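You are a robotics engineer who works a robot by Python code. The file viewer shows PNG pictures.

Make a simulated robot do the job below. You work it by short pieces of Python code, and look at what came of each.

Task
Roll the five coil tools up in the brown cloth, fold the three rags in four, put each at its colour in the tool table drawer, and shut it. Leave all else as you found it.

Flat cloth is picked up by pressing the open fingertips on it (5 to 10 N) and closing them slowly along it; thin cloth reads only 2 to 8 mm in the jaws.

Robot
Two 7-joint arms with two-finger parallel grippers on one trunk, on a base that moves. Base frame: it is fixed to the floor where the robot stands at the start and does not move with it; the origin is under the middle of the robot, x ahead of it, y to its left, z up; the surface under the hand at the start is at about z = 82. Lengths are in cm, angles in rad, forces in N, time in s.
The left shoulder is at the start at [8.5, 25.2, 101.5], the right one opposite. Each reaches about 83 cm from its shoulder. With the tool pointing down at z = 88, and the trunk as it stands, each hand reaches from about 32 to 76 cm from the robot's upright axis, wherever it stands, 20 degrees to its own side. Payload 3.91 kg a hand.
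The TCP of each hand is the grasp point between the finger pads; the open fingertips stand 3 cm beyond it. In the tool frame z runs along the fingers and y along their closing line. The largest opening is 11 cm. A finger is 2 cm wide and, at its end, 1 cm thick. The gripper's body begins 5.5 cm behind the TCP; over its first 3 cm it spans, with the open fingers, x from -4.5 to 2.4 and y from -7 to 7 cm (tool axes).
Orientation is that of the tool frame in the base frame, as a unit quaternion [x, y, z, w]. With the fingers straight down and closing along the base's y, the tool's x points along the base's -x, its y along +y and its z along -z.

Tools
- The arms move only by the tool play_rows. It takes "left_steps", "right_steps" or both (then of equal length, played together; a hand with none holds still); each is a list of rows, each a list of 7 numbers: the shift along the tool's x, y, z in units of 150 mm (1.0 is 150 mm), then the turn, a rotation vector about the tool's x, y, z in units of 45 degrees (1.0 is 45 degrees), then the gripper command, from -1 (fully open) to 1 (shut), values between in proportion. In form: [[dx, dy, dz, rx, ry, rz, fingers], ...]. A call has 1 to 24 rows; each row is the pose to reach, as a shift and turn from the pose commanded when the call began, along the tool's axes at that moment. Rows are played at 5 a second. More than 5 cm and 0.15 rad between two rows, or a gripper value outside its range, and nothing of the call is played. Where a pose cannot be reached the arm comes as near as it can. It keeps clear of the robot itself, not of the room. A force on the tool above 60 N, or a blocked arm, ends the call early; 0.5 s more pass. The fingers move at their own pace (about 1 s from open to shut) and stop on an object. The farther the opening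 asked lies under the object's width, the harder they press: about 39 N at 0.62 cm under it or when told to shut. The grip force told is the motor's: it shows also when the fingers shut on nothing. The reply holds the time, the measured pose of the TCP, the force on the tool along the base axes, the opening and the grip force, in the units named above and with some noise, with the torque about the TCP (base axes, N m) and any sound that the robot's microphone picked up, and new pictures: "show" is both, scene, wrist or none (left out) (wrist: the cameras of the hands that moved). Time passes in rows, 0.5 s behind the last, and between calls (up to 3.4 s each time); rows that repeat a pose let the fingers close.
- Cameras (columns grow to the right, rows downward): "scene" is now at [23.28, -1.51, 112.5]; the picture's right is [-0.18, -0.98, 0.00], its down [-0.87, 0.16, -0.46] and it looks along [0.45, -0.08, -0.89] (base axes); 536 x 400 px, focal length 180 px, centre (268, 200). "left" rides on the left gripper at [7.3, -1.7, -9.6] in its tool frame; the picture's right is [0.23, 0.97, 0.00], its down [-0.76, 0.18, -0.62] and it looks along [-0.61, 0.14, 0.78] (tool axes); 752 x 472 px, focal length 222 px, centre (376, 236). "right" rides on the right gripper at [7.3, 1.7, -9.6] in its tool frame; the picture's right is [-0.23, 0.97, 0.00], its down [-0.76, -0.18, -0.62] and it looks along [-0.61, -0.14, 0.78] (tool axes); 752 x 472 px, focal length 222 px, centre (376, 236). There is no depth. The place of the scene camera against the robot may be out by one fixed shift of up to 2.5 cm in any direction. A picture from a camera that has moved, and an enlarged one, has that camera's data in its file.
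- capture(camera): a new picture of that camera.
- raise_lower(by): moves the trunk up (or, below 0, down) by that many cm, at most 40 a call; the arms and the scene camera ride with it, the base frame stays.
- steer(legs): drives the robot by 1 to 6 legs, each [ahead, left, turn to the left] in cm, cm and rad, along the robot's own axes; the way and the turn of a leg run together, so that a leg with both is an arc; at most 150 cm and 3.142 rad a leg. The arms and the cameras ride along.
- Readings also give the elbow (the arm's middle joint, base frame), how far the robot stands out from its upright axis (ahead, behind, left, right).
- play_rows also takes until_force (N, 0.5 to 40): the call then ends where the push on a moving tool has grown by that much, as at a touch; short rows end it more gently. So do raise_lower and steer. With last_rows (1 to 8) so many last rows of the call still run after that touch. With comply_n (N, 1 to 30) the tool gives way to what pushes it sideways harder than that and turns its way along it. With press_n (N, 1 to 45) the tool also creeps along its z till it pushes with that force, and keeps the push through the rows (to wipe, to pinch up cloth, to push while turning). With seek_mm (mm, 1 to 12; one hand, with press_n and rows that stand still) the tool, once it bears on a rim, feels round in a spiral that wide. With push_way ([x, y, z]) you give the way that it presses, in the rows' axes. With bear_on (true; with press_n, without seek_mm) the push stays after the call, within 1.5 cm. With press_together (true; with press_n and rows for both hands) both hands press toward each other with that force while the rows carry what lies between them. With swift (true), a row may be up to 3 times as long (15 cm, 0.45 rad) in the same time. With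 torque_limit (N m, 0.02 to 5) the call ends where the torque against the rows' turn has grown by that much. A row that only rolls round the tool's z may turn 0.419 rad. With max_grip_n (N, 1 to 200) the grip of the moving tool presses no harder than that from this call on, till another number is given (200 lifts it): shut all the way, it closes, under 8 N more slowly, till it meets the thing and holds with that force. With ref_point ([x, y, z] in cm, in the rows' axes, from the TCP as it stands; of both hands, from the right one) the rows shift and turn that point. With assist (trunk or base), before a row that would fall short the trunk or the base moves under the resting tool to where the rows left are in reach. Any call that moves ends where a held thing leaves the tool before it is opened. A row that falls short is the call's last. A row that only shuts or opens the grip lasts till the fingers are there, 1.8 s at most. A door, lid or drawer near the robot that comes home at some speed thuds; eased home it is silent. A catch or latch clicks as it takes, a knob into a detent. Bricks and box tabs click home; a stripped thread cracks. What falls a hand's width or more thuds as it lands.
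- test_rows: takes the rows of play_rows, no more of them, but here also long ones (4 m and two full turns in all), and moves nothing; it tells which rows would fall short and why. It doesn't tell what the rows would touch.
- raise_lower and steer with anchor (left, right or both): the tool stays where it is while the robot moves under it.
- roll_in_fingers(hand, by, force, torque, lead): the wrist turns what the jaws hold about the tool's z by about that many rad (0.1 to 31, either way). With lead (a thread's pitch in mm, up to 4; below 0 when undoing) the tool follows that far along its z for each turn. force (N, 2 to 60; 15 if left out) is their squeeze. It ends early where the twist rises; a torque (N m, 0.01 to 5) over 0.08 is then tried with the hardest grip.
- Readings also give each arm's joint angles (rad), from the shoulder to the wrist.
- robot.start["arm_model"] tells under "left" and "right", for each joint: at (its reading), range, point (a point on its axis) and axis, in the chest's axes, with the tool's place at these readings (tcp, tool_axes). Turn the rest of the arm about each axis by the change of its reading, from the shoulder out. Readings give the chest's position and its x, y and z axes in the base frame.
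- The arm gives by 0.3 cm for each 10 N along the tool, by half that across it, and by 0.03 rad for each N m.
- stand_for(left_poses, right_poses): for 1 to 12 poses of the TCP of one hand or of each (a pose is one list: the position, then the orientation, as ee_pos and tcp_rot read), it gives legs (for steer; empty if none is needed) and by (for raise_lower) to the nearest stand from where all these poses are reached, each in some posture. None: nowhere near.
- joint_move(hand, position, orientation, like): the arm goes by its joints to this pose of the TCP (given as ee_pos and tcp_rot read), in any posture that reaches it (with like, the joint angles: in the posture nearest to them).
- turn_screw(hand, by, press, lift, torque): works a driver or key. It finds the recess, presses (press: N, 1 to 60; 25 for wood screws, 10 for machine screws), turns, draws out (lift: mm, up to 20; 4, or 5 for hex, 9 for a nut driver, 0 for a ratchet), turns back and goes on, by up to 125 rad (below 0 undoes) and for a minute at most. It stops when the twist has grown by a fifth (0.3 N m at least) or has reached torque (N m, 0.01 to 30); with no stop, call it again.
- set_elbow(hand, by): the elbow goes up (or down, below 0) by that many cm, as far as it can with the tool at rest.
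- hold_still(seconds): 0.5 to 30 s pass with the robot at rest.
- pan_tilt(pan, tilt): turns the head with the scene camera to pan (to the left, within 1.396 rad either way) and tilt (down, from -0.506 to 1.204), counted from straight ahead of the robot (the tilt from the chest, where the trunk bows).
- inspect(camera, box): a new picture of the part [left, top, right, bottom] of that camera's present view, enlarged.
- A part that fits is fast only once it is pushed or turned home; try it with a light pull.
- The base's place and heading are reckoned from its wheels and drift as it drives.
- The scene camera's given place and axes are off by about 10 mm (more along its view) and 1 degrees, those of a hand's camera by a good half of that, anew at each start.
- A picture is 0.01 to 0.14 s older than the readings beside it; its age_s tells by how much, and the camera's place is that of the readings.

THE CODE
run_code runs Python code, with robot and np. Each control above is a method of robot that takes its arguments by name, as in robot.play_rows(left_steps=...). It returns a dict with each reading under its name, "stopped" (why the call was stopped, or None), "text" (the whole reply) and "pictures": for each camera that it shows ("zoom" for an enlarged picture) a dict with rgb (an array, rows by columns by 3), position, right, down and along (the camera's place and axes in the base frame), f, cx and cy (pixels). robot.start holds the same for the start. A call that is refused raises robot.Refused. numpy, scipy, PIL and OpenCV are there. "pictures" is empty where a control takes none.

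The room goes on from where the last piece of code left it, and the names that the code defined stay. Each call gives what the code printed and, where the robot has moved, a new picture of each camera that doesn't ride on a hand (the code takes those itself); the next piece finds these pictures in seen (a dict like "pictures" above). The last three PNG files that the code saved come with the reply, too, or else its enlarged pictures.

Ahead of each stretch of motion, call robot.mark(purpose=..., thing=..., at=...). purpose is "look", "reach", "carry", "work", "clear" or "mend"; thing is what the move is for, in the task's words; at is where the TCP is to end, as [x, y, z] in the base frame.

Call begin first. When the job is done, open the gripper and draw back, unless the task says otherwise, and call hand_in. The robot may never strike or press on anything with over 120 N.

Request:
begin()

```text
The code runs in /workdir/runs/start0.
clock: 0.0
left_ee_pos: [57.31, 17.55, 90.4]
left_tcp_rot: [-0.002, 1.0, 0.0, 0.0]
left_force: [0.7, 1.0, 0.8]
left_ft_torque: [-0.06, 0.01, 0.0]
left_width: 11.02
left_grasp_force: 0.1
left_joint angles: [1.979, 0.496, -1.023, 1.548, 1.365, -2.011, 0.958]
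left_elbow: [38.6, 38.89, 96.95]
right_ee_pos: [48.33, -26.24, 97.5]
right_tcp_rot: [0.0, 1.0, 0.0, 0.001]
right_force: [0.3, 0.3, -0.1]
right_ft_torque: [-0.03, -0.02, 0.01]
right_width: 11.0
right_grasp_force: 0.1
right_joint angles: [2.189, 0.862, -1.112, 1.88, -1.417, 2.011, -2.091]
right_elbow: [32.28, -48.42, 102.95]
trunk travel left (down, up): [-27.5, 23.9]
robot x, y, heading: [0.16, -0.22, -0.002]
stands out: [62.4, 31.9, 46.8, 56.4]
chest position: [6.81, 0.03, 102.64]
chest axes: [[0.82, 0.0, -0.5723], [0.0, 1.0, 0.0], [0.5723, 0.0, 0.82]]
head pan, tilt: [-0.185, 1.091]
at 0 s; pictures: scene
```

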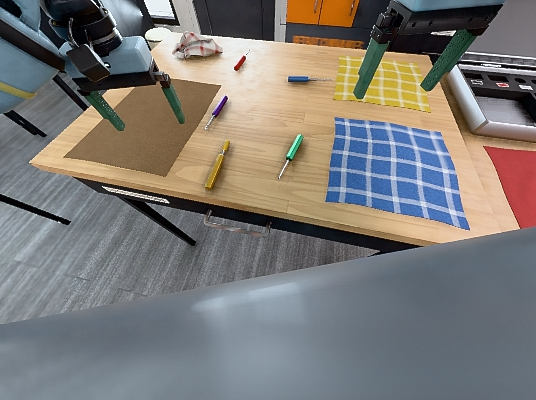

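```python
import json
print(robot.start.keys())
print({k:v for k,v in robot.start.items() if k not in ('pictures','text')})
from PIL import Image
def save(p,name,scale=1):
    im=Image.fromarray(np.asarray(p['rgb']).astype(np.uint8))
    if scale!=1: im=im.resize((int(im.width*scale),int(im.height*scale)),Image.LANCZOS)
    im.save(name)
r=robot.capture(camera='scene'); ps=r['pictures']['scene']; save(ps,'s.png',2.5)
print({k:v for k,v in ps.items() if k!='rgb'})
r=robot.capture(camera='left'); pl=r['pictures']['left']; save(pl,'l.png',1.6)
r=robot.capture(camera='right'); pr=r['pictures']['right']; save(pr,'r.png',1.6)
print(r['text'])
print([m for m in dir(robot) if not m.startswith('_')])
```

```text
dict_keys(['stopped', 'text', 'clock', 'left_ee_pos', 'left_tcp_rot', 'left_force', 'left_ft_torque', 'left_width', 'left_grasp_force', 'left_joint angles', 'left_elbow', 'right_ee_pos', 'right_tcp_rot', 'right_force', 'right_ft_torque', 'right_width', 'right_grasp_force', 'right_joint angles', 'right_elbow', 'trunk travel left (down, up)', 'robot x, y, heading', 'stands out', 'chest position', 'chest axes', 'head pan, tilt', 'pictures', 'arm_model'])
{'stopped': None, 'clock': 0.0, 'left_ee_pos': [57.31, 17.55, 90.4], 'left_tcp_rot': [-0.002, 1.0, 0.0, 0.0], 'left_force': [0.7, 1.0, 0.8], 'left_ft_torque': [-0.06, 0.01, 0.0], 'left_width': 11.02, 'left_grasp_force': 0.1, 'left_joint angles': [1.979, 0.496, -1.023, 1.548, 1.365, -2.011, 0.958], 'left_elbow': [38.6, 38.89, 96.95], 'right_ee_pos': [48.33, -26.24, 97.5], 'right_tcp_rot': [0.0, 1.0, 0.0, 0.001], 'right_force': [0.3, 0.3, -0.1], 'right_ft_torque': [-0.03, -0.02, 0.01], 'right_width': 11.0, 'right_grasp_force': 0.1, 'right_joint angles': [2.189, 0.862, -1.112, 1.88, -1.417, 2.011, -2.091], 'right_elbow': [32.28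, -48.42, 102.95], 'trunk travel left (down, up)': [-27.5, 23.9], 'robot x, y, heading': [0.16, -0.22, -0.002], 'stands out': [62.4, 31.9, 46.8, 56.4], 'chest position': [6.81, 0.03, 102.64], 'chest axes': [[0.82, 0.0, -0.5723], [0.0, 1.0, 0.0], [0.5723, 0.0, 0.82]], 'head pan, tilt': [-0.185, 1.091], 'arm_model': {'left': {'at': [1.9792, 0.4962, -1.02346, 1.54881, 1.36555, -2.0101, 0.95871], 'range': [[-1.15192, 2.96706], [-0.40143, 2.56563], [-2.56563, 2.56563], [0.03491, 2.51327], [-2.86234, 2.86234], [-2.00713, 2.00713], [-3.00197, 3.00197]], 'point': [[2.0, 18.2, 0.0], [2.0, 25.2, 0.0], [10.06, 29.95, 3.49], [29.36, 38.79, 13.54], [33.58, 32.99, 20.9], [37.42, 17.52, 34.41], [40.57, 17.53, 29.9]], 'axis': [[0.0, -1.0, 0.0], [-0.3972, 0.0, 0.9177], [-0.8071, -0.4761, -0.3493], [0.5665, -0.4576, -0.6853], [-0.1841, 0.7403, -0.6466], [-0.6709, -0.5754, -0.4678], [-0.5718, -0.0002, 0.8204]], 'slides': [False, False, False, False, False, False, False], 'tcp': [48.29, 17.53, 18.82], 'tool_axes': [[-0.8204, -0.001, -0.5718], [-0.0009, 1.0, -0.0005], [0.5718, 0.0002, -0.8204]]}, 'right': {'at': [2.18829, 0.86289, -1.1123, 1.87902, -1.41651, 2.00992, -2.09038], 'range': [[-1.15192, 2.96706], [-0.40143, 2.56563], [-2.56563, 2.56563], [0.03491, 2.51327], [-2.86234, 2.86234], [-2.00713, 2.00713], [-3.00197, 3.00197]], 'point': [[2.0, -18.2, 0.0], [2.0, -25.2, 0.0], [7.29, -32.79, 3.76], [20.54, -48.74, 14.79], [23.55, -42.65, 22.51], [26.15, -26.23, 35.16], [29.3, -26.23, 30.65]], 'axis': [[0.0, -1.0, 0.0], [0.579, 0.0, -0.8154], [0.5302, -0.7597, 0.3764], [-0.7933, -0.2878, 0.5364], [0.1243, 0.7861, 0.6055], [-0.7108, 0.4963, -0.4984], [0.5738, -0.0007, -0.819]], 'slides': [False, False, False, False, False, False, False], 'tcp': [37.05, -26.24, 19.6], 'tool_axes': [[-0.819, -0.0003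, -0.5738], [0.0002, 1.0, -0.0008], [0.5738, -0.0007, -0.819]]}}}
{'position': array([ 23.28,  -1.51, 112.5 ]), 'right': array([-0.1832, -0.9831,  0.    ]), 'down': array([-0.8721,  0.1626, -0.4616]), 'along': array([ 0.4538, -0.0846, -0.8871]), 'f': 179.9, 'cx': 268.0, 'cy': 200.0, 'age_s': 0.072}
taken
['Refused', 'start']
at 0 s; pictures: s.png, l.png, r.png
```

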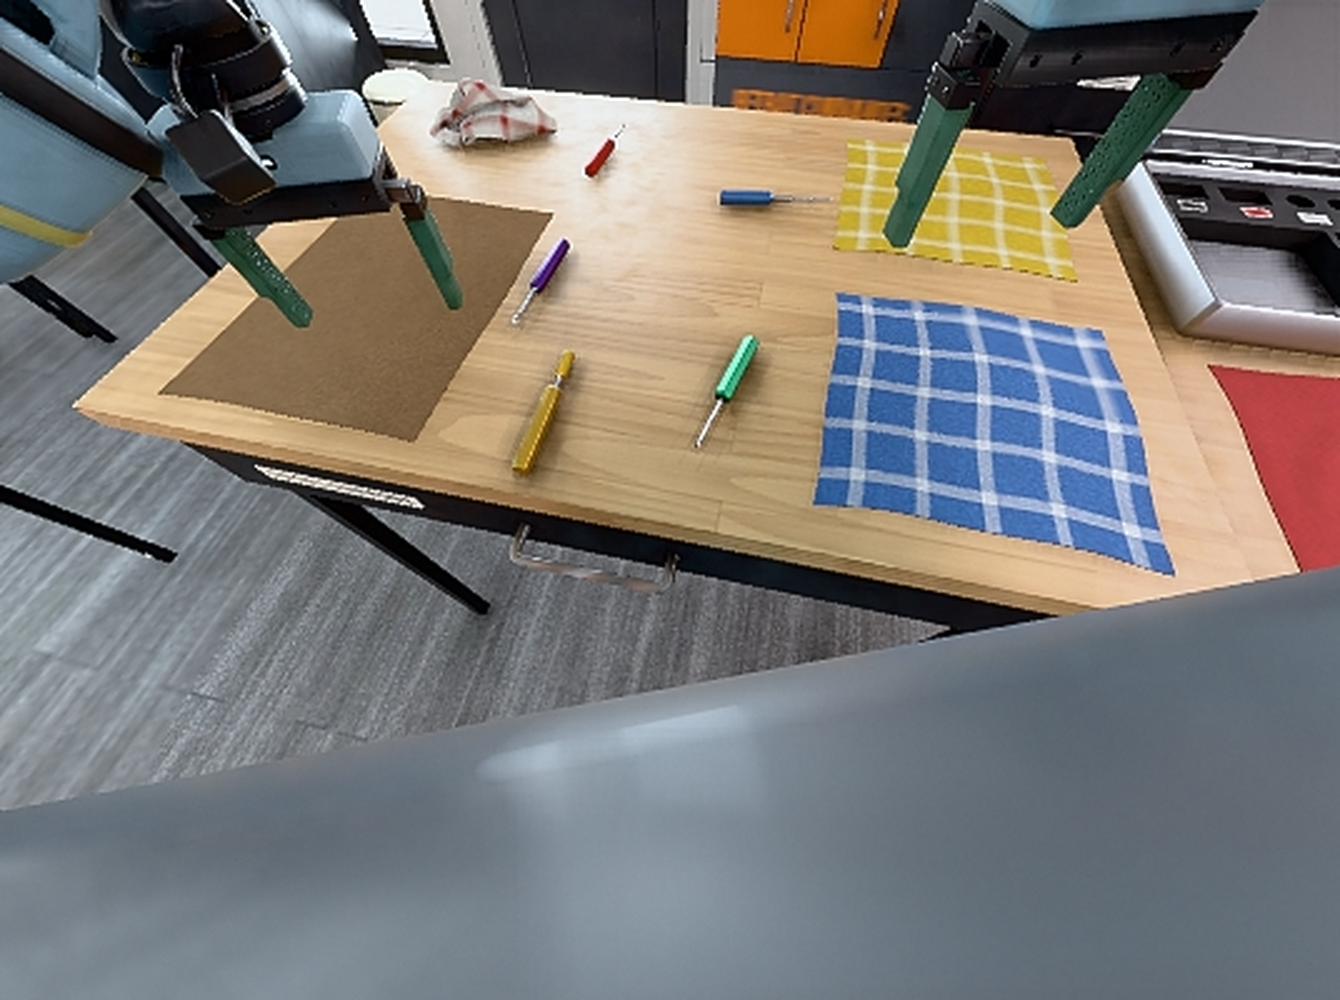

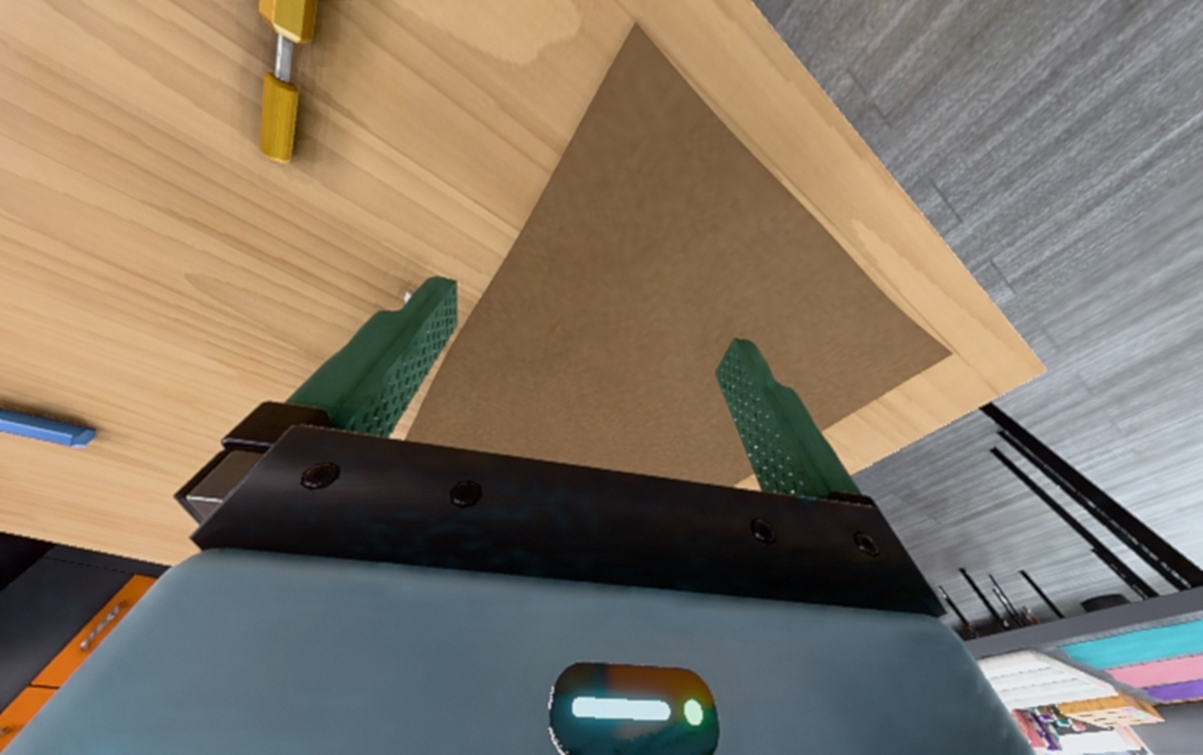

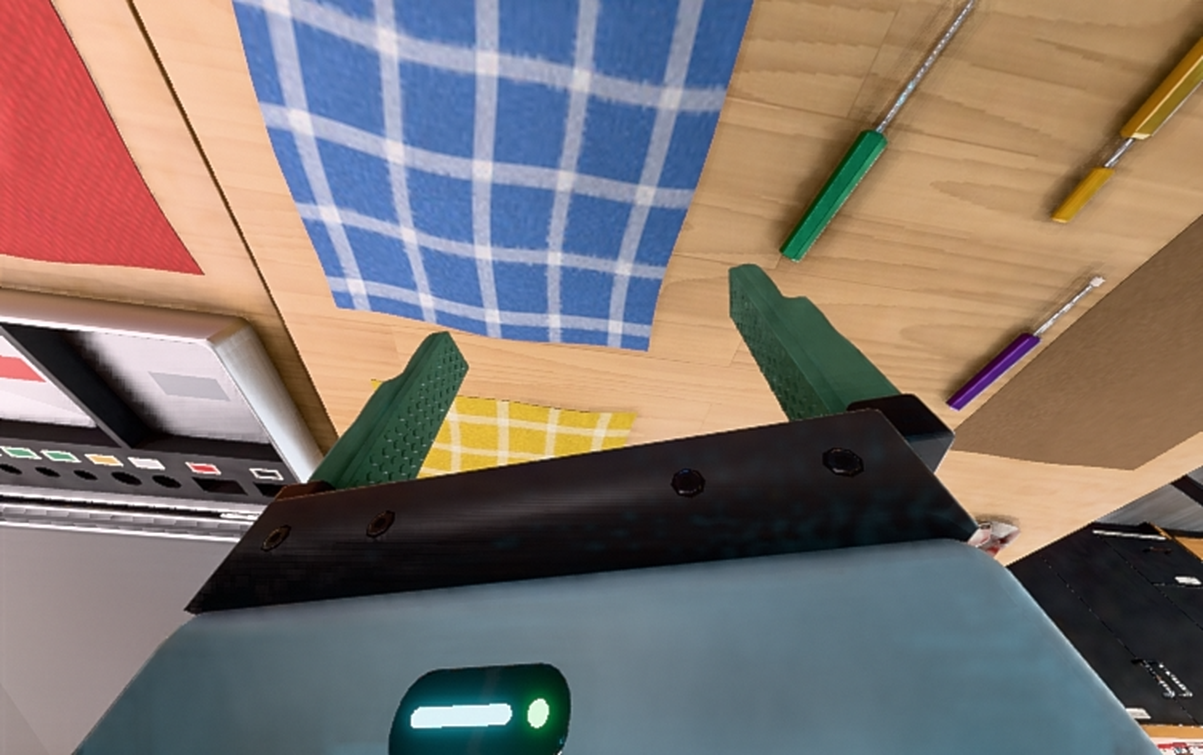

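```python
def zoom(cam,box,name=None):
    r=robot.inspect(camera=cam,box=box); p=r['pictures']['zoom']
    if name: save(p,name)
    return p
p=zoom('scene',[150,10,290,115],'a.png'); print(p['rgb'].shape,{k:v for k,v in p.items() if k!='rgb'})
p=zoom('scene',[60,130,300,260],'b.png')
p=zoom('scene',[400,20,536,240],'c.png')
```

```text
(400, 536, 3) {'position': array([ 23.28,  -1.51, 112.5 ]), 'right': array([-0.1832, -0.9831,  0.    ]), 'down': array([-0.8721,  0.1626, -0.4616]), 'along': array([ 0.4538, -0.0846, -0.8871]), 'f': 685.2, 'cx': 450.9, 'cy': 723.8, 'age_s': 0.072}
at 0 s; pictures: a.png, b.png, c.png
```

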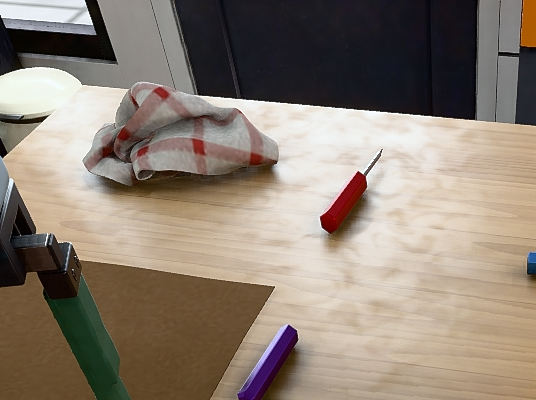

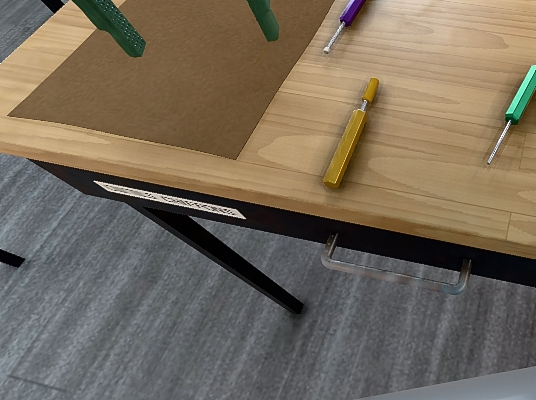

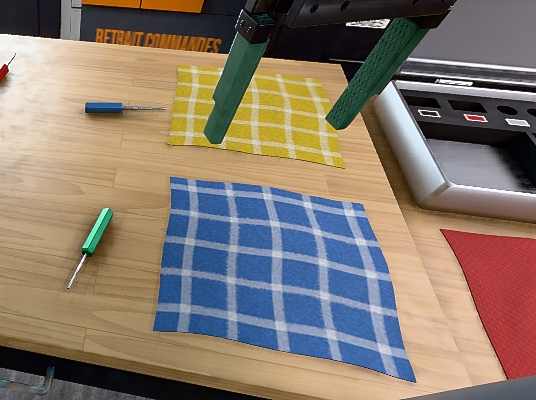

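```python
p=zoom('scene',[95,165,185,230],'a.png')
S0=ps
robot.mark(purpose='look',thing='the rags and the tables',at=[48.3,-26.2,97.5])
r=robot.pan_tilt(pan=-0.95,tilt=0.75)
S1=r['pictures']['scene']; save(S1,'s.png',2.5); print(r['text'])
```

```text
clock: 1.5
left_ee_pos: [57.31, 17.55, 90.4]
left_tcp_rot: [-0.002, 1.0, 0.0, 0.0]
left_force: [-0.4, 0.2, -0.3]
left_ft_torque: [-0.03, 0.0, 0.03]
left_width: 11.02
left_grasp_force: 0.1
left_joint angles: [1.979, 0.496, -1.023, 1.548, 1.365, -2.011, 0.958]
left_elbow: [38.6, 38.89, 96.95]
right_ee_pos: [48.33, -26.24, 97.5]
right_tcp_rot: [0.0, 1.0, 0.0, 0.001]
right_force: [-0.2, 0.4, -0.1]
right_ft_torque: [0.04, 0.0, 0.0]
right_width: 11.0
right_grasp_force: 0.1
right_joint angles: [2.189, 0.862, -1.112, 1.88, -1.417, 2.011, -2.091]
right_elbow: [32.1, -48.72, 103.34]
trunk travel left (down, up): [-27.5, 23.9]
robot x, y, heading: [0.16, -0.22, -0.002]
stands out: [62.4, 31.9, 46.8, 56.4]
chest position: [6.81, 0.03, 102.64]
chest axes: [[0.82, 0.0, -0.5723], [0.0, 1.0, 0.0], [0.5723, 0.0, 0.82]]
head pan, tilt: [-0.951, 0.749]
at 2 s; pictures: scene, a.png, s.png
```

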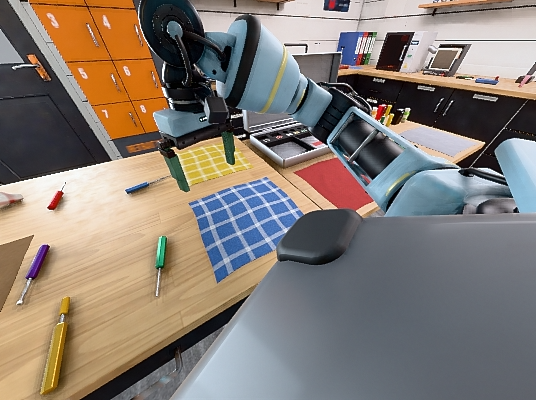

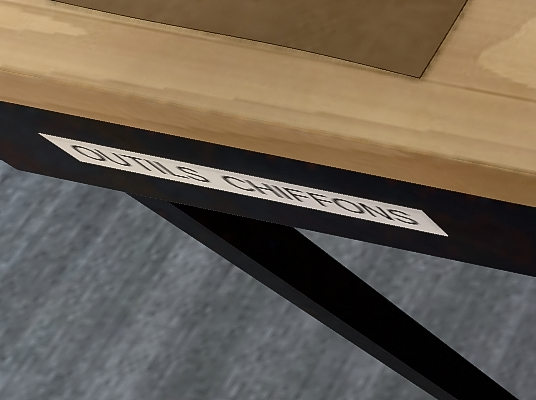

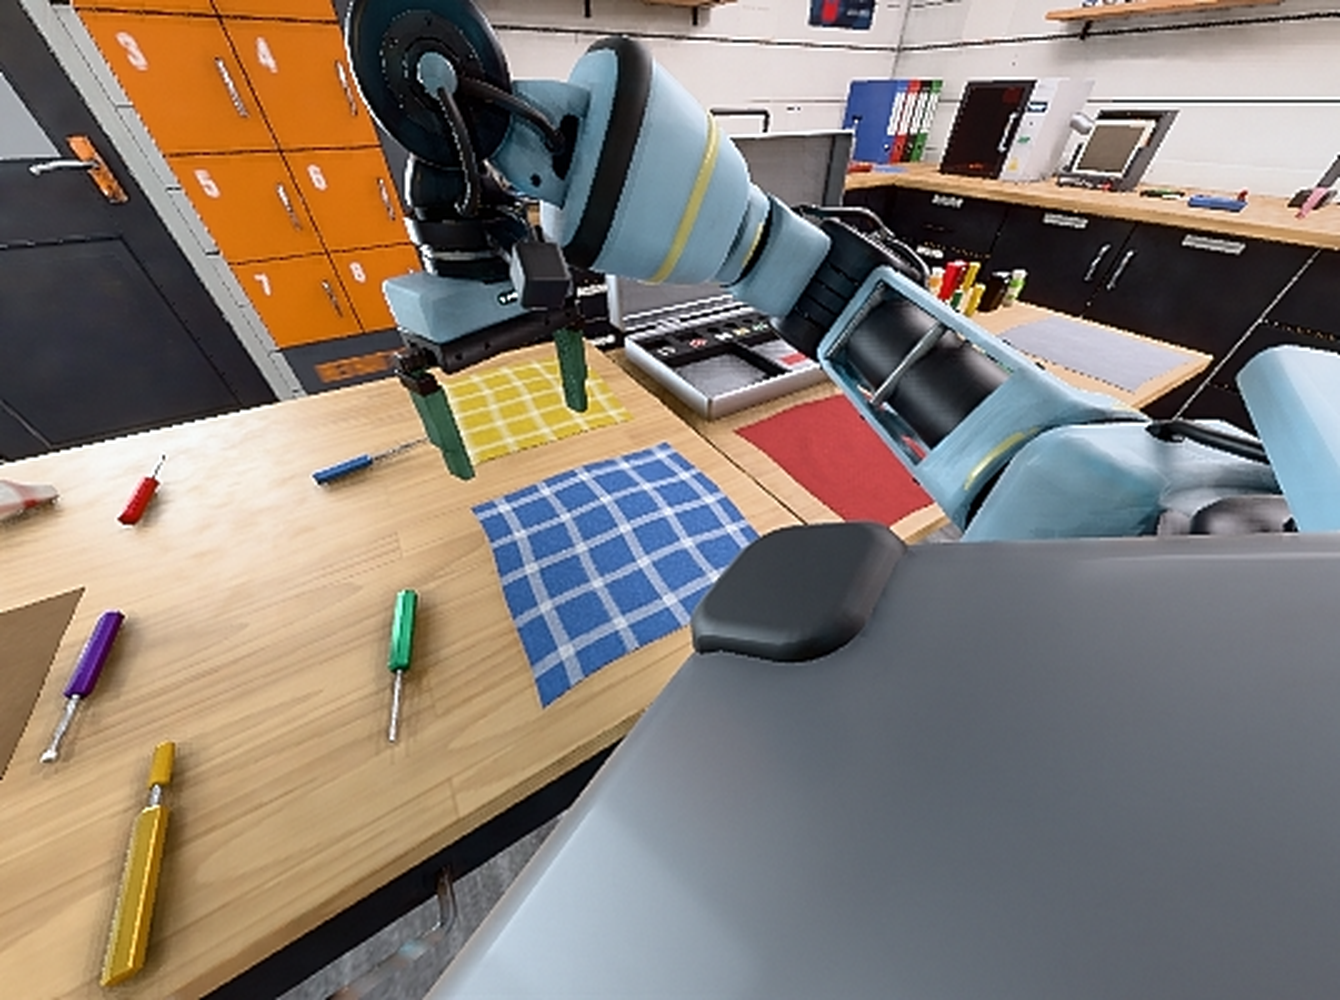

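```python
import cv2
from scipy.spatial.transform import Rotation as Rot
np.set_printoptions(precision=2,suppress=True,linewidth=150)
def ray(p,u,v):
    d=np.array(p['along'])+np.array(p['right'])*(u-p['cx'])/p['f']+np.array(p['down'])*(v-p['cy'])/p['f']
    return d/np.linalg.norm(d)
def onz(p,u,v,z=82.0):
    d=ray(p,u,v); o=np.array(p['position']); return o+d*(z-o[2])/d[2]
def proj(p,X):
    X=np.asarray(X,float)-np.array(p['position'])
    a=X@np.array(p['along'])
    return np.stack([p['cx']+p['f']*(X@np.array(p['right']))/a,p['cy']+p['f']*(X@np.array(p['down']))/a],-1)
def top(p,xr,yr,z=82.0,s=10,grid=5,name=None):
    xs=xr[1]-(np.arange(int((xr[1]-xr[0])*s))+.5)/s; ys=yr[1]-(np.arange(int((yr[1]-yr[0])*s))+.5)/s
    X,Y=np.meshgrid(xs,ys,indexing='ij'); P=np.stack([X,Y,np.full_like(X,z)],-1)
    uv=proj(p,P)-0.5; a=(P-np.array(p['position']))@np.array(p['along'])
    uv[a<=0]=-10
    im=cv2.remap(np.asarray(p['rgb']).astype(np.uint8),uv[...,0].astype(np.float32),uv[...,1].astype(np.float32),cv2.INTER_CUBIC)
    raw=im.copy()
    if grid:
        ov=im.copy()
        for x in np.arange(np.ceil(xr[0]/grid)*grid,xr[1],grid):
            r=int((xr[1]-x)*s); cv2.line(ov,(0,r),(im.shape[1],r),(0,255,255),1)
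        for y in np.arange(np.ceil(yr[0]/grid)*grid,yr[1],grid):
            c=int((yr[1]-y)*s); cv2.line(ov,(c,0),(c,im.shape[0]),(0,255,255),1)
        im=cv2.addWeighted(ov,.3,im,.7,0)
        for x in np.arange(np.ceil(xr[0]/grid)*grid,xr[1],grid):
            cv2.putText(im,'%g'%x,(2,int((xr[1]-x)*s)-2),0,.42,(255,0,255),1,cv2.LINE_AA)
        for y in np.arange(np.ceil(yr[0]/grid)*grid,yr[1],grid):
            cv2.putText(im,'%g'%y,(int((yr[1]-y)*s)+2,12),0,.42,(255,0,255),1,cv2.LINE_AA)
    if name: Image.fromarray(im).save(name)
    return im if name else raw
top(S0,(25,115),(-65,50),name='a.png')
top(S1,(25,115),(-65,50),name='b.png')
for n,uv in dict(br_nl=(160,392),br_nr=(416,441),br_fr=(553,212),tab_nl=(75,404),tab_fl=(428,81),tab_fr=(1072,139),bl_nl=(814,505),bl_nr=(1174,575),bl_fl=(837,293),bl_fr=(1103,331),y_nl=(833,248),y_nr=(1078,281),y_fl=(849,141),y_fr=(1044,158)).items():
    print(n,onz(S0,uv[0]/2.5,uv[1]/2.5))
print(onz(pl,636/1.6,21/1.6),onz(pl,952/1.6,352/1.6),onz(pl,1046/1.6,370/1.6))
print(onz(pr,648/1.6,351/1.6),onz(pr,336/1.6,308/1.6),onz(pr,634/1.6,413/1.6))
```

```text
br_nl [57.5  37.43 82.  ]
br_nr [48.06 15.07 82.  ]
br_fr [77.93  1.95 82.  ]
tab_nl [57.41 44.18 82.  ]
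tab_fl [114.36  18.04  82.  ]
tab_fr [ 81.73 -66.09  82.  ]
bl_nl [ 36.46 -15.1   82.  ]
bl_nr [ 26.54 -38.18  82.  ]
bl_fl [ 58.87 -25.22  82.  ]
bl_fr [ 49.14 -48.19  82.  ]
y_nl [ 65.8  -27.33  82.  ]
y_nr [ 56.08 -50.12  82.  ]
y_fl [ 86.62 -37.13  82.  ]
y_fr [ 78.16 -59.87  82.  ]
[47.57 16.44 82.  ] [57.1  39.66 82.  ] [56.9  46.72 82.  ]
[ 58.81 -24.56  82.  ] [ 49.23 -47.8   82.  ] [ 65.82 -26.99  82.  ]
at 2 s; pictures: a.png, b.png
```

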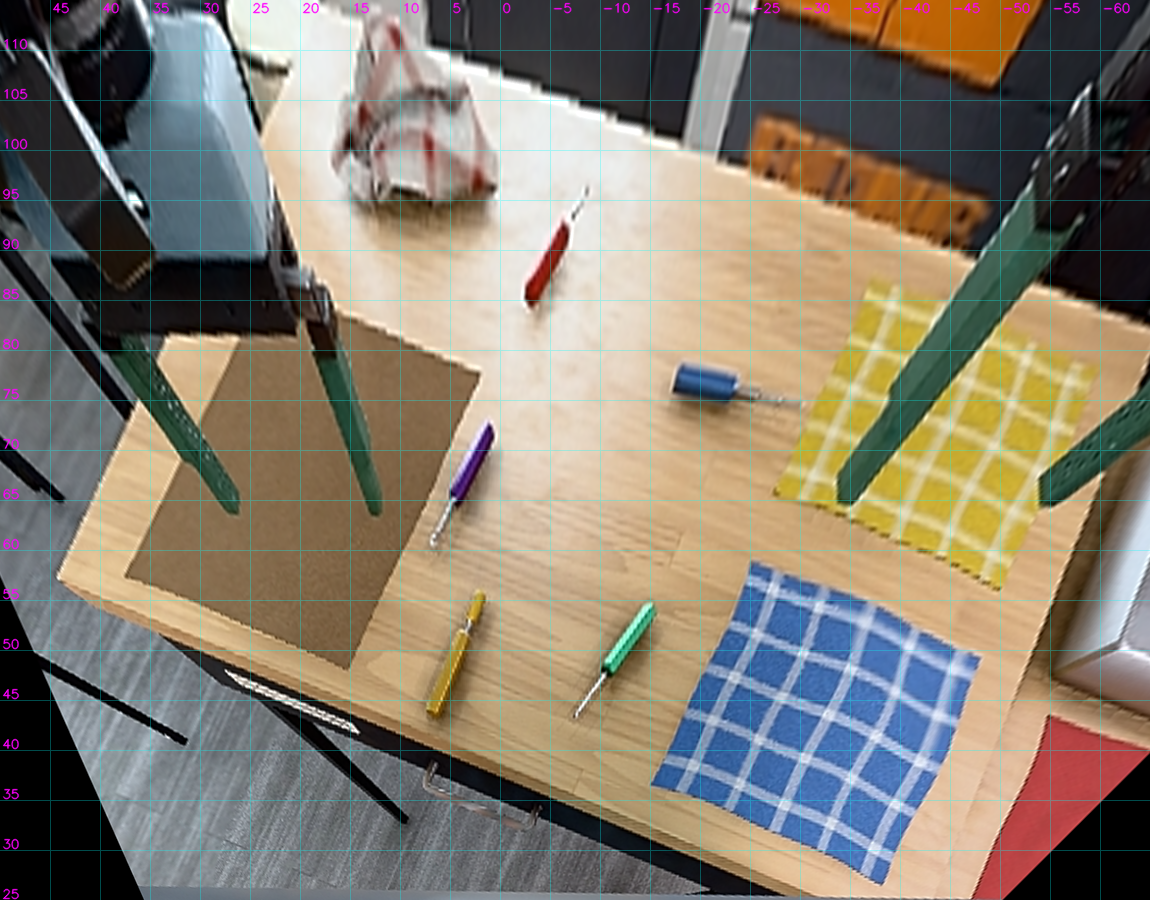

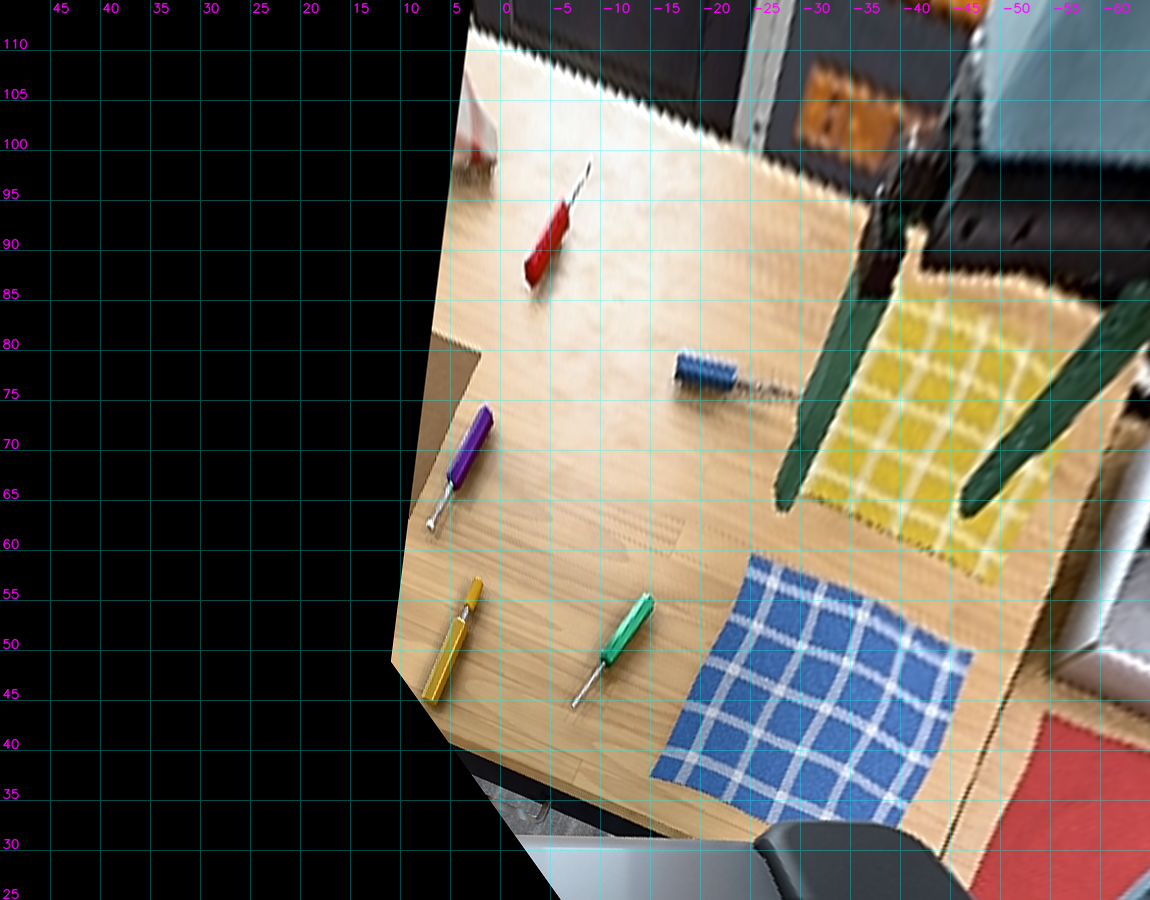

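```python
p=zoom('scene',[235,95,375,215],'a.png')
p=zoom('scene',[360,80,500,185],'b.png')
r=robot.pan_tilt(pan=0.45,tilt=0.7)
S2=r['pictures']['scene']; save(S2,'s.png',2.5)
```

```text
at 3 s; pictures: scene, a.png, b.png, s.png
```

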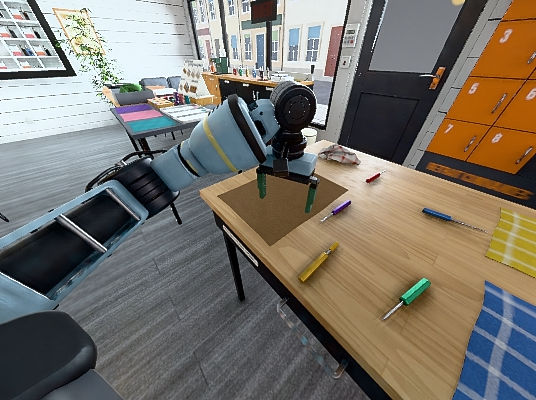

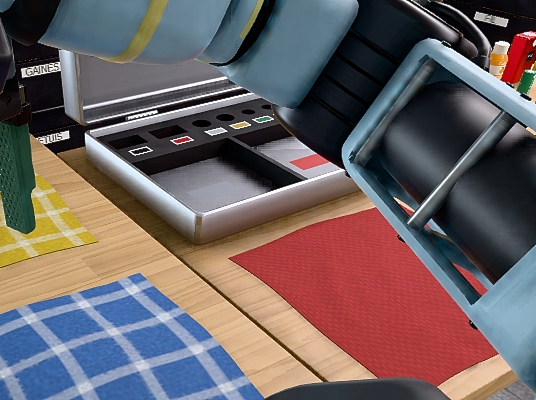

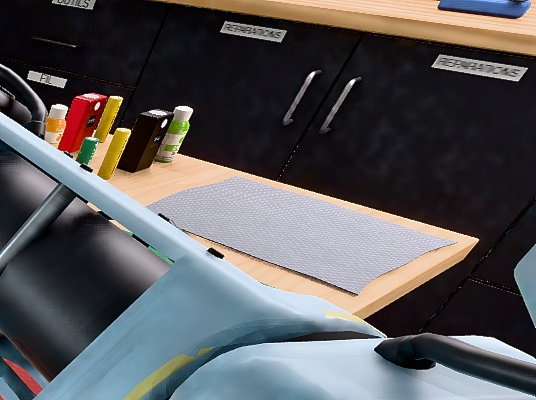

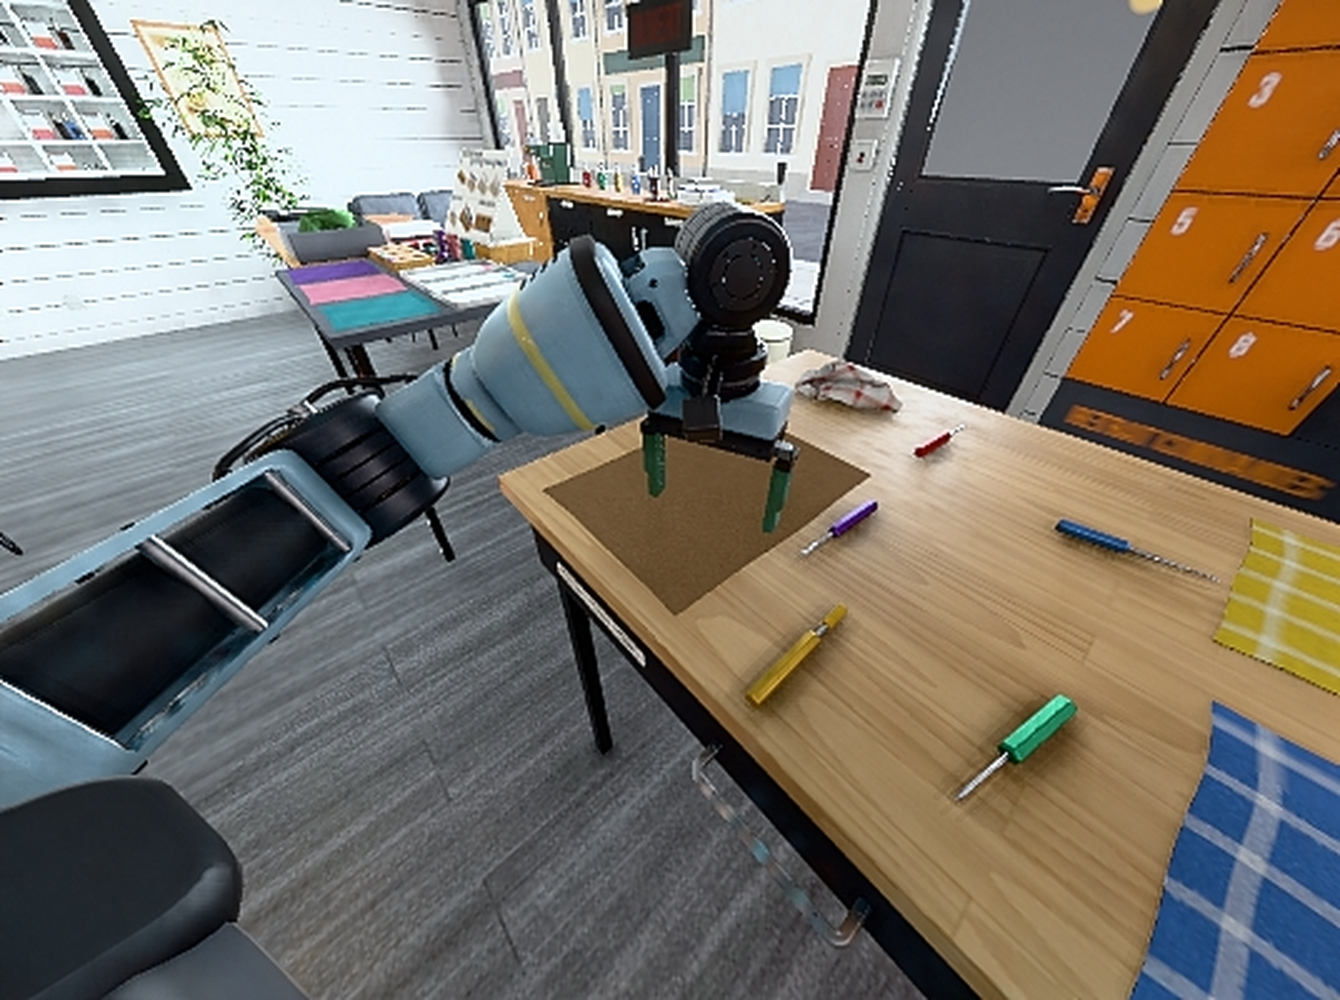

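```python
for p,(u,v) in ((S0,(483,610)),(S2,(603,750))):
    q=onz(p,u/2.5,v/2.5,0); print('leg foot',q, q[0]*.92-q[1]*.39, q[0]*.39+q[1]*.92)
Z1=zoom('scene',[300,130,400,205],None); save(Z1,'a.png',2)
Z2=zoom('scene',[195,160,360,285],None); save(Z2,'b.png',2)
Z3=zoom('scene',[255,275,395,380],None); save(Z3,'c.png',2)
```

```text
leg foot [58.91 39.43  0.  ] 38.81488256308279 59.25074428199403
leg foot [58.44 38.88  0.  ] 38.60349335796078 58.558448341353674
at 3 s; pictures: a.png, b.png, c.png
```

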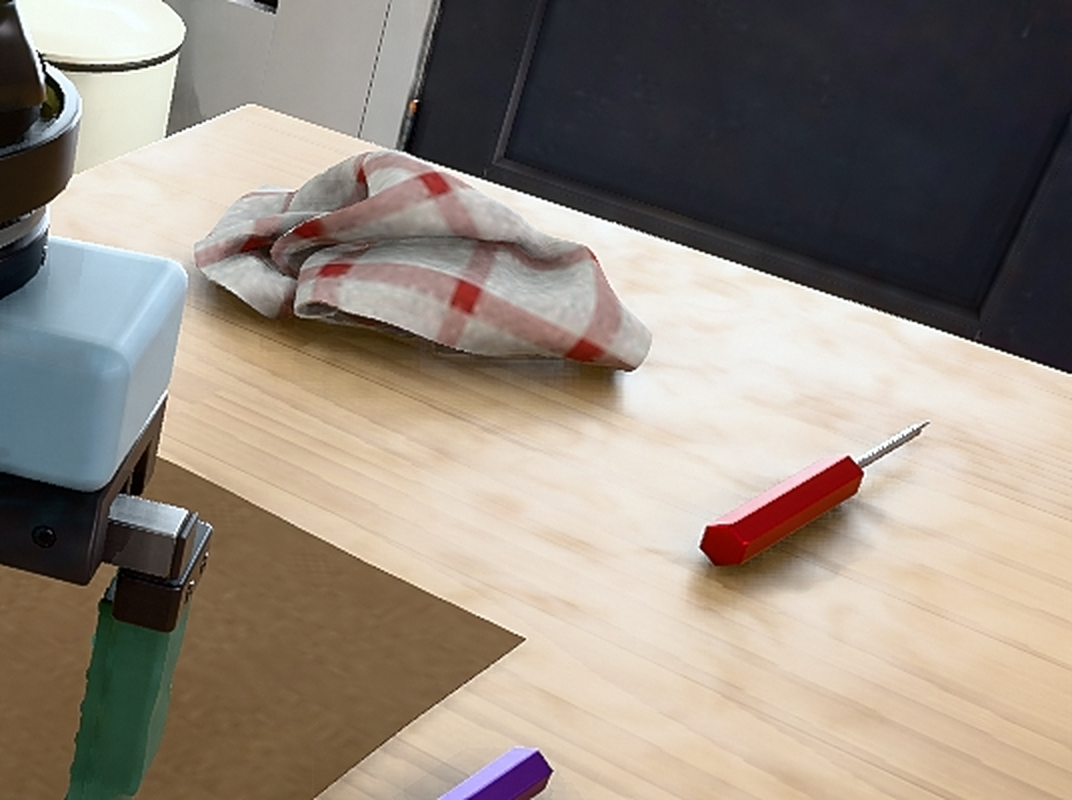

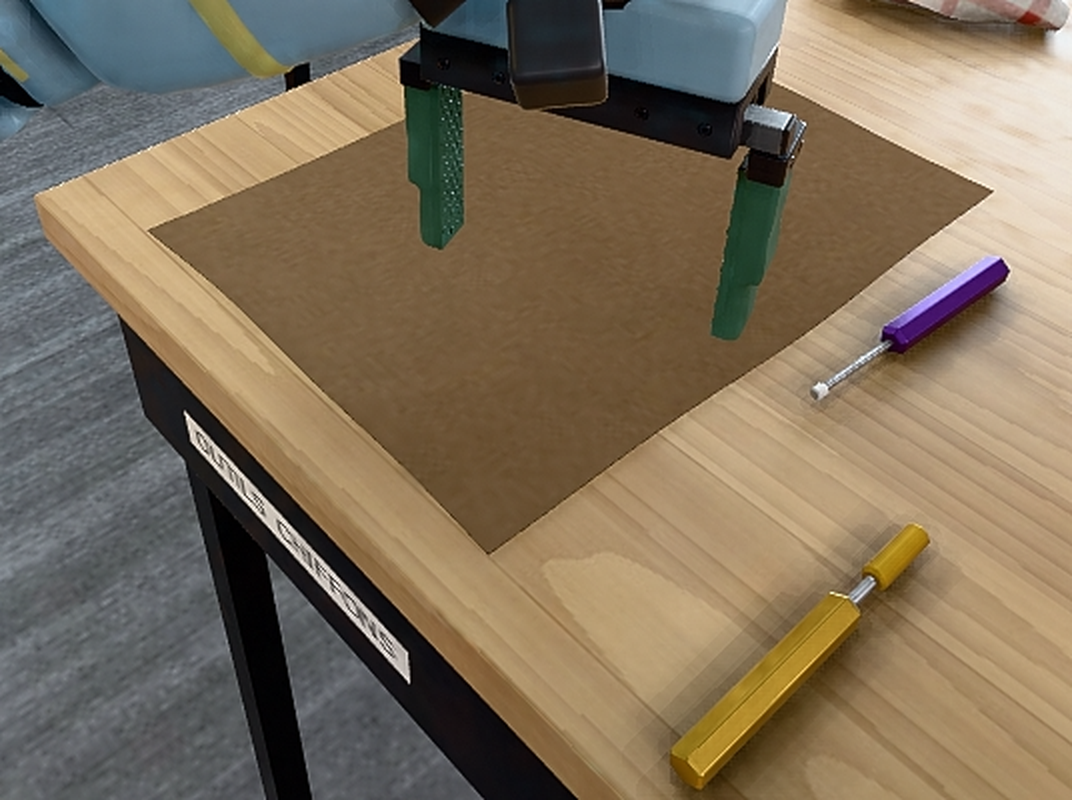

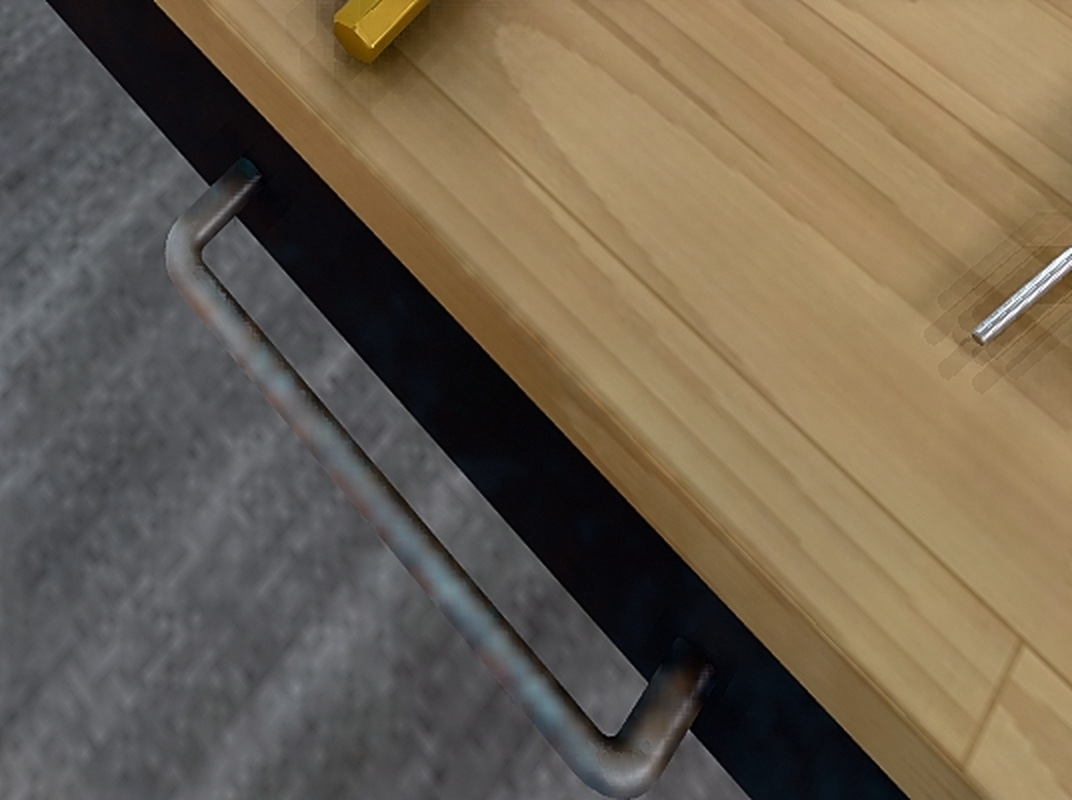

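```python
from scipy.optimize import least_squares
def camR(p): return np.stack([p['right'],p['down'],p['along']],1).astype(float)
CAL=dict(scene=np.zeros(9),left=np.zeros(6),right=np.zeros(6))
def fix(p,cam,cal=None,head=0.0):
    c=(cal or CAL)[cam]; R=camR(p); q=dict(p)
    pos=np.array(p['position'],float)+R@c[:3]
    if cam=='scene': pos=pos+Rot.from_rotvec([0,0,head]).apply(c[6:9])
    R2=R@Rot.from_rotvec(c[3:6]).as_matrix()
    q.update(position=pos,right=R2[:,0],down=R2[:,1],along=R2[:,2]); return q
V=dict(S0=(S0,'scene',2.5),S1=(S1,'scene',2.5),S2=(S2,'scene',2.5),Z1=(Z1,'scene',2),Z2=(Z2,'scene',2),pl=(pl,'left',1.6),pr=(pr,'right',1.6))
obs={'br_nl':dict(S0=(160,392),Z2=(149,232),pl=(952,352)),
'br_nr':dict(S0=(416,441),Z2=(491,553),pl=(636,21)),
'br_fr':dict(S0=(553,212),Z2=(994,191),Z1=(526,639),S1=(83,588)),
'tab_nl':dict(S0=(75,404),Z2=(35,195),pl=(1046,370)),
'bl_fl':dict(S0=(837,293),S1=(472,506),S2=(1212,702),pr=(648,351)),
'bl_fr':dict(S0=(1103,331),S1=(667,443),pr=(336,308)),
'bl_nl':dict(S0=(814,505),S1=(544,708)),
'y_nl':dict(S0=(833,248),S2=(1213,639),pr=(634,413)),
'y_nr':dict(S0=(1078,281),S1=(635,420),pr=(372,380)),
'y_fl':dict(S0=(849,141),S2=(1253,519)),
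'tab_fl':dict(S0=(428,81),Z1=(250,104)),}
obs3={'ytip':dict(S0=(569,354),S1=(165,744),Z2=(919,531),pl=(277,157),pr=(1057,217)),
'ptip':dict(S0=(516,320),S1=(47,757),Z2=(819,391),pr=(1097,282)),
'gtip':dict(S0=(698,445),S1=(392,740),S2=(956,799))}
known=[((57.31,23.55,87.4),dict(Z2=(441,243),S0=(303,322),pl=(741,342))),((57.31,11.55,87.4),dict(Z2=(726,334),S0=(456,305),pl=(441,279))),
((48.33,-20.24,94.5),dict(S0=(899,241),S1=(462,473),pr=(746,267))),((48.33,-32.24,94.5),dict(S0=(1068,219),S1=(577,407),pr=(441,335)))]
def unpack(x):
    cal=dict(scene=x[:9],left=x[9:15],right=x[15:21]); pts={}; i=22
    for k in obs: pts[k]=np.r_[x[i:i+2],x[21]]; i+=2
    for k in obs3: pts[k]=x[i:i+3]; i+=3
    return cal,pts
def res(x):
    cal,pts=unpack(x); r=[]
    F={k:fix(v[0],v[1],cal) for k,v in V.items()}
    for k,o in {**obs,**obs3}.items():
        for n,uv in o.items(): r+=list((proj(F[n],pts[k])*V[n][2]-uv)/2.0)
    for P,o in known:
        for n,uv in o.items(): r+=list((proj(F[n],np.array(P))*V[n][2]-uv)/5.0)
    r+=list(x[:3]/.7)+list(x[3:6]/.015)+list(x[6:9]/1.3)+list(x[9:12]/.4)+list(x[12:15]/.009)+list(x[15:18]/.4)+list(x[18:21]/.009)+[(x[21]-82)/.5]
    return np.array(r)
x0=np.r_[np.zeros(21),82]
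for k,o in obs.items(): x0=np.r_[x0,onz(S0,*(np.array(o['S0'])/2.5))[:2]]
for k,o in obs3.items(): x0=np.r_[x0,onz(S0,*(np.array(o['S0'])/2.5),82.6)]
sol=least_squares(res,x0,loss='soft_l1'); cal,pts=unpack(sol.x)
np.set_printoptions(precision=3)
print(cal); print(sol.x[21],np.sqrt(np.mean(sol.fun**2)),np.abs(sol.fun).max())
for k,v in pts.items(): print(k,v)
CAL.update(cal)
for a,b in (('br_nl','br_nr'),('tab_nl','tab_fl'),('br_nr','br_fr'),('bl_nl','bl_fl'),('bl_fl','bl_fr'),('y_nl','y_fl'),('y_nl','y_nr')):
    d=pts[b]-pts[a]; print(a,b,np.linalg.norm(d),np.degrees(np.arctan2(d[1],d[0])))
F0=fix(S0,'scene')
e=[onz(F0,u/2.5,v/2.5) for u,v in ((75,404),(1072,139),(428,81),(1100,598))]; print(e)
```

```text
{'scene': array([ 0.772, -0.132, -0.119,  0.02 , -0.015, -0.011, -0.724,  1.378, -0.301]), 'left': array([ 0.129,  0.422,  0.721, -0.002,  0.003,  0.001]), 'right': array([ 0.667,  0.616,  0.807, -0.007, -0.009,  0.006])}
81.65192440768452 0.5941841019069041 2.017205573091685
br_nl [57.872 40.215 81.652]
br_nr [48.331 16.796 81.652]
br_fr [80.106  3.664 81.652]
tab_nl [57.677 47.364 81.652]
bl_fl [ 60.164 -24.491  81.652]
bl_fr [ 50.304 -47.811  81.652]
bl_nl [ 36.747 -14.352  81.652]
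y_nl [ 67.52  -26.705  81.652]
y_nr [ 57.468 -49.763  81.652]
y_fl [ 90.474 -36.916  81.652]
tab_fl [120.957  21.909  81.652]
ytip [55.768  3.177 82.274]
ptip [61.19   8.155 82.304]
gtip [43.381 -6.421 82.139]
br_nl br_nr 25.288184815955688 -112.16572809229513
tab_nl tab_fl 68.20761014040669 -21.912710504309157
br_nr br_fr 34.38137209013196 -22.45401230490013
bl_nl bl_fl 25.5182308729755 -23.412257477582404
bl_fl bl_fr 25.31789420889636 -112.91976845687562
y_nl y_fl 25.122486634798836 -23.980300013097445
y_nl y_nr 25.15349781044118 -113.55534821243398
[array([57.322, 46.718, 82.   ]), array([ 84.29 , -66.067,  82.   ]), array([119.712,  21.708,  82.   ]), array([ 26.339, -31.053,  82.   ])]
at 3 s; pictures: none, as the robot has not moved
```

```python
TH=np.radians(-22.2); RT=Rot.from_rotvec([0,0,TH])
def B(p): return RT.apply(np.asarray(p,float))      # table -> base
def T(p): return RT.inv().apply(np.asarray(p,float))
def toT(p):
    q=dict(p)
    for k in ('position','right','down','along'): q[k]=T(p[k])
    return q
ST=dict(robot.start)
def upd(r):
    for k,v in r.items():
        if k not in ('pictures','text'): ST[k]=v
    return r
def pose(h): return T(ST[h+'_ee_pos']), RT.inv()*Rot.from_quat(ST[h+'_tcp_rot'])
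DOWN=Rot.from_quat([0,1,0,0])
def ori(yaw=0,pitch=0,roll=0):
    # table frame, degrees. yaw about vertical (0: closing along l, camera toward robot); pitch>0: fingers point ahead (+n); roll>0: fingers point left (+l)
    return Rot.from_rotvec([np.radians(roll),0,0])*Rot.from_rotvec([0,-np.radians(pitch),0])*Rot.from_rotvec([0,0,np.radians(yaw)])*DOWN
AM=robot.start['arm_model']
def fk(h,q):
    m=AM[h]; R=np.eye(3); t=np.zeros(3); P=[];A=[]
    for i in range(7):
        a=np.array(m['axis'][i],float); a/=np.linalg.norm(a); p=np.array(m['point'][i])
        P.append(R@p+t); A.append(R@a)
        Ri=Rot.from_rotvec(a*(q[i]-m['at'][i])).as_matrix()
        t=R@(p-Ri@p)+t; R=R@Ri
    return R@np.array(m['tcp'])+t, R@np.array(m['tool_axes']).T, np.array(P), np.array(A)
def chest(st=None):
    st=st or ST
    return T(st['chest position']), RT.inv().as_matrix()@np.array(st['chest axes']).T
def ik(h,p,R,ch,q0=None,it=60,margin=0.03):
    c,C=ch; pt=C.T@(np.asarray(p)-c); Rt=C.T@R.as_matrix()
    q=np.array(q0 if q0 is not None else ST[h+'_joint angles'],float); rg=np.array(AM[h]['range'])+[margin,-margin]
    q=np.clip(q,rg[:,0],rg[:,1])
    for k in range(it):
        x,Rx,P,A=fk(h,q); e=np.r_[pt-x,20*Rot.from_matrix(Rt@Rx.T).as_rotvec()]
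        if np.linalg.norm(e)<.05: break
        J=np.vstack([np.cross(A,x-P).T,20*A.T]); w=np.ones(7)
        for _ in range(3):
            Jw=J*w; dq=w*(Jw.T@np.linalg.solve(Jw@Jw.T+4*np.eye(6),e))
            bad=((q+dq<rg[:,0])&(q<rg[:,0]+1e-3))|((q+dq>rg[:,1])&(q>rg[:,1]-1e-3))
            if not (bad&(w>0)).any(): break
            w[bad]=0
        dq*=min(1,.3/np.abs(dq).max()) if np.abs(dq).max()>0 else 1
        q=np.clip(q+dq,rg[:,0],rg[:,1])
    return q,np.linalg.norm(e),c+C@P[3]
for h in ('left','right'):
    x,Rx,P,A=fk(h,ST[h+'_joint angles']); c,C=chest(); print(c+C@x,pose(h)[0], np.linalg.norm(P[5]-P[3]),np.linalg.norm(P[3]-P[1]))
for k,v in pts.items(): print(k,T(v))
def P7(p,R): return list(map(float,np.r_[B(p),(RT*R).as_quat()]))
r=robot.stand_for(left_poses=[P7([85,33,85],ori(0)),P7([43,25,85],ori(0)),P7([66,47,85],ori(90)),P7([60,47,86],ori(90,-40)),P7([60,47,88],ori(90,70)),P7([72,56,85],ori(90))],right_poses=[P7([72,36,85],ori(90)),P7([80,12,85],ori(90)),P7([52,9,85],ori(0))]); print(r['text'])
top(toT(fix(S0,'scene')),(30,108),(-35,70),z=81.8,name='a.png')
```

```text
[46.306 37.887 90.435] [46.431 37.903 90.4  ] 30.86961922540728 33.41540509463916
[54.698 -5.958 97.543] [54.662 -6.034 97.5  ] 30.872465155025825 33.41567460982609
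br_nl [38.387 59.1   81.652]
br_nr [38.402 33.812 81.652]
br_fr [72.783 33.66  81.652]
tab_nl [35.506 65.646 81.652]
bl_fl [64.958  0.056 81.652]
bl_fr [ 64.64  -25.259  81.652]
bl_nl [39.445  0.596 81.652]
y_nl [72.605  0.786 81.652]
y_nr [ 72.01  -24.36   81.652]
y_fl [97.716  0.006 81.652]
tab_fl [103.713  65.988  81.652]
ytip [50.433 24.013 82.274]
ptip [53.573 30.67  82.304]
gtip [42.591 10.446 82.139]
legs: None
by: None
at 3 s; pictures: scene, a.png
```

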